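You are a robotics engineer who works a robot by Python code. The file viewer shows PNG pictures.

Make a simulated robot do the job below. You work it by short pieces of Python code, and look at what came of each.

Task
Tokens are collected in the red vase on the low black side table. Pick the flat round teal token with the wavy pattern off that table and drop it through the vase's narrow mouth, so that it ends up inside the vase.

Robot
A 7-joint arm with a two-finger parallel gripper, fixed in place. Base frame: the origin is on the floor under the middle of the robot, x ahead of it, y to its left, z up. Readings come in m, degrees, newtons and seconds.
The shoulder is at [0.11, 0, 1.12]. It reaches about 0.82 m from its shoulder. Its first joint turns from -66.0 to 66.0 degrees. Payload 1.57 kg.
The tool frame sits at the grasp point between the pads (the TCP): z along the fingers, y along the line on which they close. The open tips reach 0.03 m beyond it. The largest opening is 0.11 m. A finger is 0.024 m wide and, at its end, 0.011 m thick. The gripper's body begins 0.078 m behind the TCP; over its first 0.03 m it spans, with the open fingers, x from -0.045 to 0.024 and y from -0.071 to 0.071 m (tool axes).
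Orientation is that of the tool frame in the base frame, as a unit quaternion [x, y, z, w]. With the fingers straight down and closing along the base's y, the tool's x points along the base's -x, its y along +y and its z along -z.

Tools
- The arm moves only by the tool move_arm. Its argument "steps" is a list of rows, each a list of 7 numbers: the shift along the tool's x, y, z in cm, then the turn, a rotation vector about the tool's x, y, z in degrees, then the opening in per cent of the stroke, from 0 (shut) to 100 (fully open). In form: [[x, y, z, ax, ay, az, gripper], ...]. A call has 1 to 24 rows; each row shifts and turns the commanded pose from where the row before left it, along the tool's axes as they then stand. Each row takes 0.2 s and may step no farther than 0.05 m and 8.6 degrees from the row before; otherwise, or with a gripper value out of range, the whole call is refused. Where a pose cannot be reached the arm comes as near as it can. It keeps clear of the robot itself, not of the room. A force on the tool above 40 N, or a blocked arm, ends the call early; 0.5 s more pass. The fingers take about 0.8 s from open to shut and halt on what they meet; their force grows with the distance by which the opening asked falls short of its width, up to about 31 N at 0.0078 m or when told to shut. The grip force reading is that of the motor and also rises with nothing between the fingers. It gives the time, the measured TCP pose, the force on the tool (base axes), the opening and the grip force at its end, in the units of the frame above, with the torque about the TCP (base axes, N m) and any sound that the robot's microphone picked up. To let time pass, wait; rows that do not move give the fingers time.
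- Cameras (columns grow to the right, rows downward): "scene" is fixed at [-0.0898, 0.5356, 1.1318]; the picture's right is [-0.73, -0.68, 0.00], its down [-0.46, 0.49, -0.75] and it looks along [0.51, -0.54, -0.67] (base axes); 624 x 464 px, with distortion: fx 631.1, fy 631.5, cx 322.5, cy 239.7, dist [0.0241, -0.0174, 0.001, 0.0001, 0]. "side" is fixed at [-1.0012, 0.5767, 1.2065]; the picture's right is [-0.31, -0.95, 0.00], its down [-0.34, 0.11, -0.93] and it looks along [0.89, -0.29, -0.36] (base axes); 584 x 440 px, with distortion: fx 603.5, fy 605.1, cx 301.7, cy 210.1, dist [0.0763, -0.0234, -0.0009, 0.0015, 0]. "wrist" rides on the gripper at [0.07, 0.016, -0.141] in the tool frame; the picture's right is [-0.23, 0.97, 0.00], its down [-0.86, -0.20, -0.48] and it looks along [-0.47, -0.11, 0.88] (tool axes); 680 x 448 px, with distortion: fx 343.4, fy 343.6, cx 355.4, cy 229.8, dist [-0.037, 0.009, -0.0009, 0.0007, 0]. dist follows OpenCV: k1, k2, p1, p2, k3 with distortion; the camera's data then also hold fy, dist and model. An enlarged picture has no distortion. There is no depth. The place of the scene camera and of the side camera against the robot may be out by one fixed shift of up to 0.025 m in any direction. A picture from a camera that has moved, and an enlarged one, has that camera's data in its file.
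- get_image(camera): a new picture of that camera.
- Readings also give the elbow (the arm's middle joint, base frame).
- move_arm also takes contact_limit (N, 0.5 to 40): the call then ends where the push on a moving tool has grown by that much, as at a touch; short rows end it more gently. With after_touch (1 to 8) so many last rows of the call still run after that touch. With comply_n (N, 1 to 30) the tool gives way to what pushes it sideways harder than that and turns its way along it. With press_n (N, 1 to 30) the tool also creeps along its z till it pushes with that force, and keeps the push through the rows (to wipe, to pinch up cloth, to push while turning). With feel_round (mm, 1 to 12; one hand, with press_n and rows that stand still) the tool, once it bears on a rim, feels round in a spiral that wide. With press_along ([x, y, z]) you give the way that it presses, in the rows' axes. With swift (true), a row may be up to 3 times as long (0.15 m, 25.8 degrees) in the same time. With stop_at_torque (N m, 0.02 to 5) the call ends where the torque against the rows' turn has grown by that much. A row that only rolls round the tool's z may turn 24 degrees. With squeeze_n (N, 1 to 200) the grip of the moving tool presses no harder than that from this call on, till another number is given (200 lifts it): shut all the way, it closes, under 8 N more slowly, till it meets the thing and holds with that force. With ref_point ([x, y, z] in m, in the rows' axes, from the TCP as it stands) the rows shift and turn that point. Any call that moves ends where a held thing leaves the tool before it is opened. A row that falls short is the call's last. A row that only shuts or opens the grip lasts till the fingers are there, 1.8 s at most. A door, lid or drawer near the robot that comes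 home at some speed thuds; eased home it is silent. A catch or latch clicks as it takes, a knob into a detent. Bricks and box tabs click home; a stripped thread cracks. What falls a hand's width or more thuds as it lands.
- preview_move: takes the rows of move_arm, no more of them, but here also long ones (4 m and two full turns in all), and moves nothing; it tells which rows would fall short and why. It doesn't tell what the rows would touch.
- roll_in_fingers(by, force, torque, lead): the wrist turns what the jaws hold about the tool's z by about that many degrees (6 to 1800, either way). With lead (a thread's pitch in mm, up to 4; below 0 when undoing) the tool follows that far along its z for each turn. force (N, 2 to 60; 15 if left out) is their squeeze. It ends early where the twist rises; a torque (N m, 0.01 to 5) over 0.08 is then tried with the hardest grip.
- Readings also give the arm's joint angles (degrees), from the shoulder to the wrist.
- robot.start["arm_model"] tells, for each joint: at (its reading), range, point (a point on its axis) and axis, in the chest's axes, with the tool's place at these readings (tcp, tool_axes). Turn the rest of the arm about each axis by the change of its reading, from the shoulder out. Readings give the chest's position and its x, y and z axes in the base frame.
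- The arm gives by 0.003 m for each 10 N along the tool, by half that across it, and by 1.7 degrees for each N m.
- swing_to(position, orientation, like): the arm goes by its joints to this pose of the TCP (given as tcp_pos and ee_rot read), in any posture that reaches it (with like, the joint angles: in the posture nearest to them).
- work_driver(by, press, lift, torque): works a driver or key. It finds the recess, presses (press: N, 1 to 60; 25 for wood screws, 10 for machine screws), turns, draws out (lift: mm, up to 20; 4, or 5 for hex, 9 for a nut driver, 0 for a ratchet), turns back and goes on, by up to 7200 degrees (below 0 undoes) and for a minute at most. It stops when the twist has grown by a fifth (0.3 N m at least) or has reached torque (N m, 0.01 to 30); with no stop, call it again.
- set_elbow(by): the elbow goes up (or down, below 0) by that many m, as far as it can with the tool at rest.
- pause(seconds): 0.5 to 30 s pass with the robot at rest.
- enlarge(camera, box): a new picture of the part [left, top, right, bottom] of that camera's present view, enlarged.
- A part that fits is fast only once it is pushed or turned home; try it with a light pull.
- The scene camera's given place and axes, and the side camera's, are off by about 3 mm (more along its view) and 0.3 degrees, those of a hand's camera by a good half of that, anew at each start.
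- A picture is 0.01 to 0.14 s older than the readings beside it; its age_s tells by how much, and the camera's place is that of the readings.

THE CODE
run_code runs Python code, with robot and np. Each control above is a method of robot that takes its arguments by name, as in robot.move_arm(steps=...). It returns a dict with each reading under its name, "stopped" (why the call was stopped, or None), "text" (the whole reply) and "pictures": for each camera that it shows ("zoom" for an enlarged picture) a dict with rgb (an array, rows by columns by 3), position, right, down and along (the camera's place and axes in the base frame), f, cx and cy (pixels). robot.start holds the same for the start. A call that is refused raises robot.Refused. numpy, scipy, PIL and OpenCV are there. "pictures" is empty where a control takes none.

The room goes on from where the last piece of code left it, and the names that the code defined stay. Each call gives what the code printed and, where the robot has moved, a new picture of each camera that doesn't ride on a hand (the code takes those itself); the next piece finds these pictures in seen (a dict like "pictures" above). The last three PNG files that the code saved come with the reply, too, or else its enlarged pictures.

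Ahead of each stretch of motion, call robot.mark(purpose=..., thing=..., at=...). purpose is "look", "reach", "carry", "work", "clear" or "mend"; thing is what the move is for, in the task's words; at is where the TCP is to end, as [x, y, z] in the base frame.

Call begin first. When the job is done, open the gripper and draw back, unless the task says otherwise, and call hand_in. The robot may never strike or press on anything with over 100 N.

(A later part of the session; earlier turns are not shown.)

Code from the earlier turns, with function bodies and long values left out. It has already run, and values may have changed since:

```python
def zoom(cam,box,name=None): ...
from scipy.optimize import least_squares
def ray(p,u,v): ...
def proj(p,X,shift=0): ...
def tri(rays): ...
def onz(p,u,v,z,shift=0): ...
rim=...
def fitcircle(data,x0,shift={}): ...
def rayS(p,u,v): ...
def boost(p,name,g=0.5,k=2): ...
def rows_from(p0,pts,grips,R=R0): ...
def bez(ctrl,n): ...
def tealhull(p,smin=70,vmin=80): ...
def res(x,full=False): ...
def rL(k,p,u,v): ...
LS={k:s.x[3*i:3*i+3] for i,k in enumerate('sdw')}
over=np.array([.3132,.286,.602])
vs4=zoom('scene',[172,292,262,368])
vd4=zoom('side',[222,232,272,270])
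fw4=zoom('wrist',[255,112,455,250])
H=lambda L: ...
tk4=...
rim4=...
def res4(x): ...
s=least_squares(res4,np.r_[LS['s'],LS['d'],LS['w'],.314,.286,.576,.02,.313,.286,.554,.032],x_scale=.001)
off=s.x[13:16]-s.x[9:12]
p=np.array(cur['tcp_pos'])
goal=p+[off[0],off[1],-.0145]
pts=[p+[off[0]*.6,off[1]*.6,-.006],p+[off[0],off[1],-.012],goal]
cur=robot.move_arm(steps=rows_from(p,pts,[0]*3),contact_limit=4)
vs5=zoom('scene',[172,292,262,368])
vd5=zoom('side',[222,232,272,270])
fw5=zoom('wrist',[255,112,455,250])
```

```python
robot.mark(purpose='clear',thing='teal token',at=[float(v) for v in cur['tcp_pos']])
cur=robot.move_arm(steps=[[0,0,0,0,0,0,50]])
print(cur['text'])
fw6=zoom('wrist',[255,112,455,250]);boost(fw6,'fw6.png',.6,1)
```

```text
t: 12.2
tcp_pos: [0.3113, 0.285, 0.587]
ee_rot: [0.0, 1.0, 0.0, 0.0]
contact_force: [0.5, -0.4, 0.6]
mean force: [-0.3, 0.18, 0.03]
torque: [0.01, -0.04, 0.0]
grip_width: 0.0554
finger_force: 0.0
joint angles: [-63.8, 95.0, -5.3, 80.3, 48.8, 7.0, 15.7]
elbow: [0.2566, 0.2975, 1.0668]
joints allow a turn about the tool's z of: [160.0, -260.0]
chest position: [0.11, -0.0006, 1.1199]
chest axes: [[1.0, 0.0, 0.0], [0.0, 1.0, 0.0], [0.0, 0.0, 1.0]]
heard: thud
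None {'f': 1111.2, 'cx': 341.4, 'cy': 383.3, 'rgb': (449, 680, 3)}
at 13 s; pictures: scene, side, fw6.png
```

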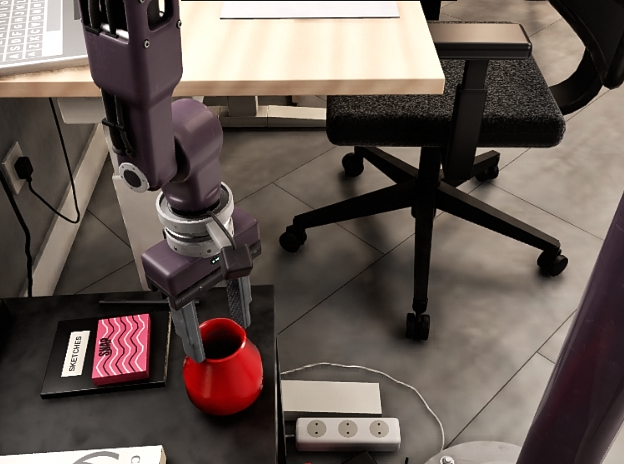

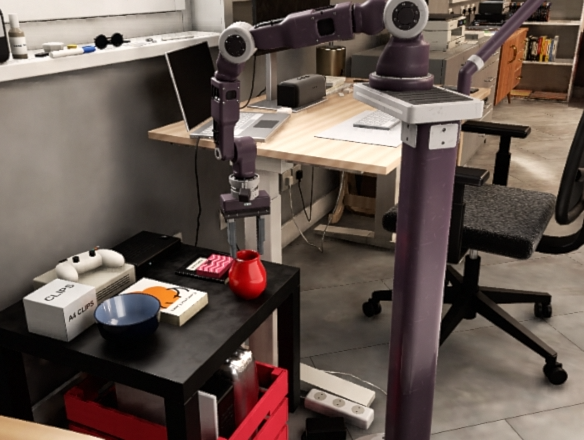

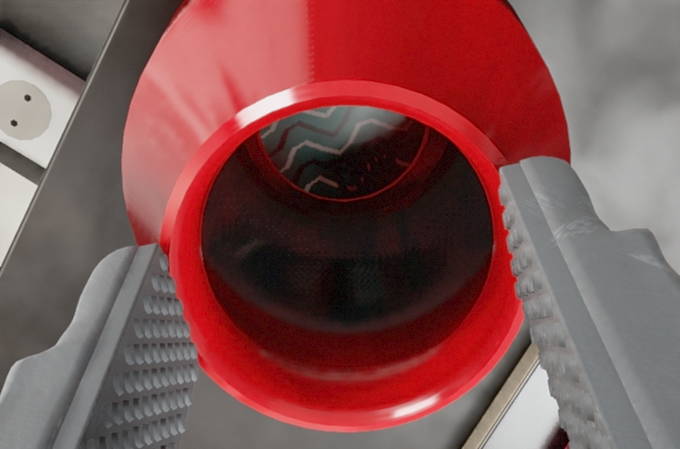

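```python
p=np.array(cur['tcp_pos']);goal=np.array([.311,.27,.72])
pts=bez([p,p+[0,0,.08],goal],6)
robot.mark(purpose='clear',thing='red vase',at=goal.tolist())
cur=robot.move_arm(steps=rows_from(p,pts,[50,60,72,84,94,100]))
print(cur['text'])
w7=robot.get_image(camera='wrist')['pictures']['wrist']
u,v=proj(w7,[.313,.286,.554])[0]
fw7=zoom('wrist',[int(u-75),int(v-60),int(u+75),int(v+45)]);boost(fw7,'fw7.png',.6,1)
vs7=zoom('scene',[170,280,310,420],'vs7.png')
```

```text
t: 14.1
tcp_pos: [0.3119, 0.2716, 0.7198]
ee_rot: [0.0, 1.0, 0.002, 0.0]
contact_force: [0.1, -0.1, 0.0]
torque: [0.01, 0.0, 0.0]
grip_width: 0.1103
finger_force: 0.0
joint angles: [-61.1, 71.9, -3.5, 104.8, 48.8, 4.8, 11.3]
elbow: [0.2745, 0.2879, 1.1991]
joints allow a turn about the tool's z of: [170.0, -260.0]
chest position: [0.11, -0.0006, 1.1199]
chest axes: [[1.0, 0.0, 0.0], [0.0, 1.0, 0.0], [0.0, 0.0, 1.0]]
None {'f': 1452.1, 'cx': 269.3, 'cy': 668.1, 'rgb': (449, 680, 3)}
vs7.png {'f': 2073.8, 'cx': 582.6, 'cy': -132.0, 'rgb': (458, 624, 3)}
at 14 s; pictures: scene, side, fw7.png, vs7.png
```

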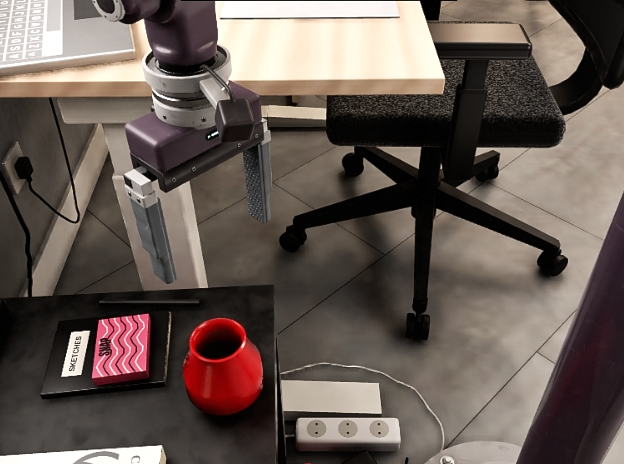

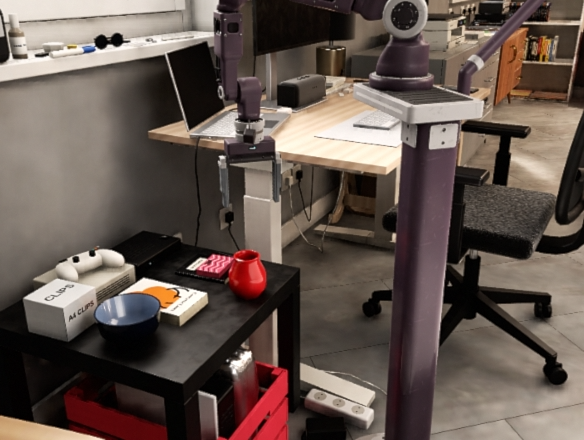

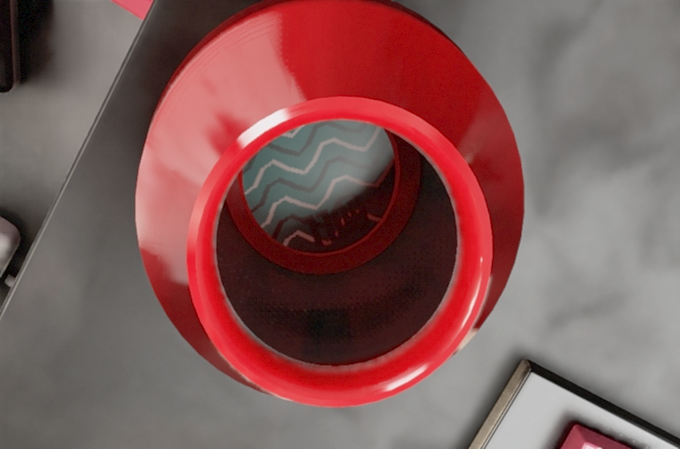

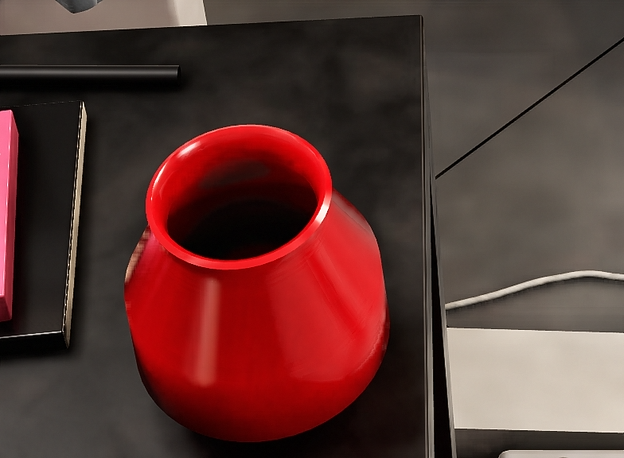

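Request:
hand_in()

```text
Handed in.
```

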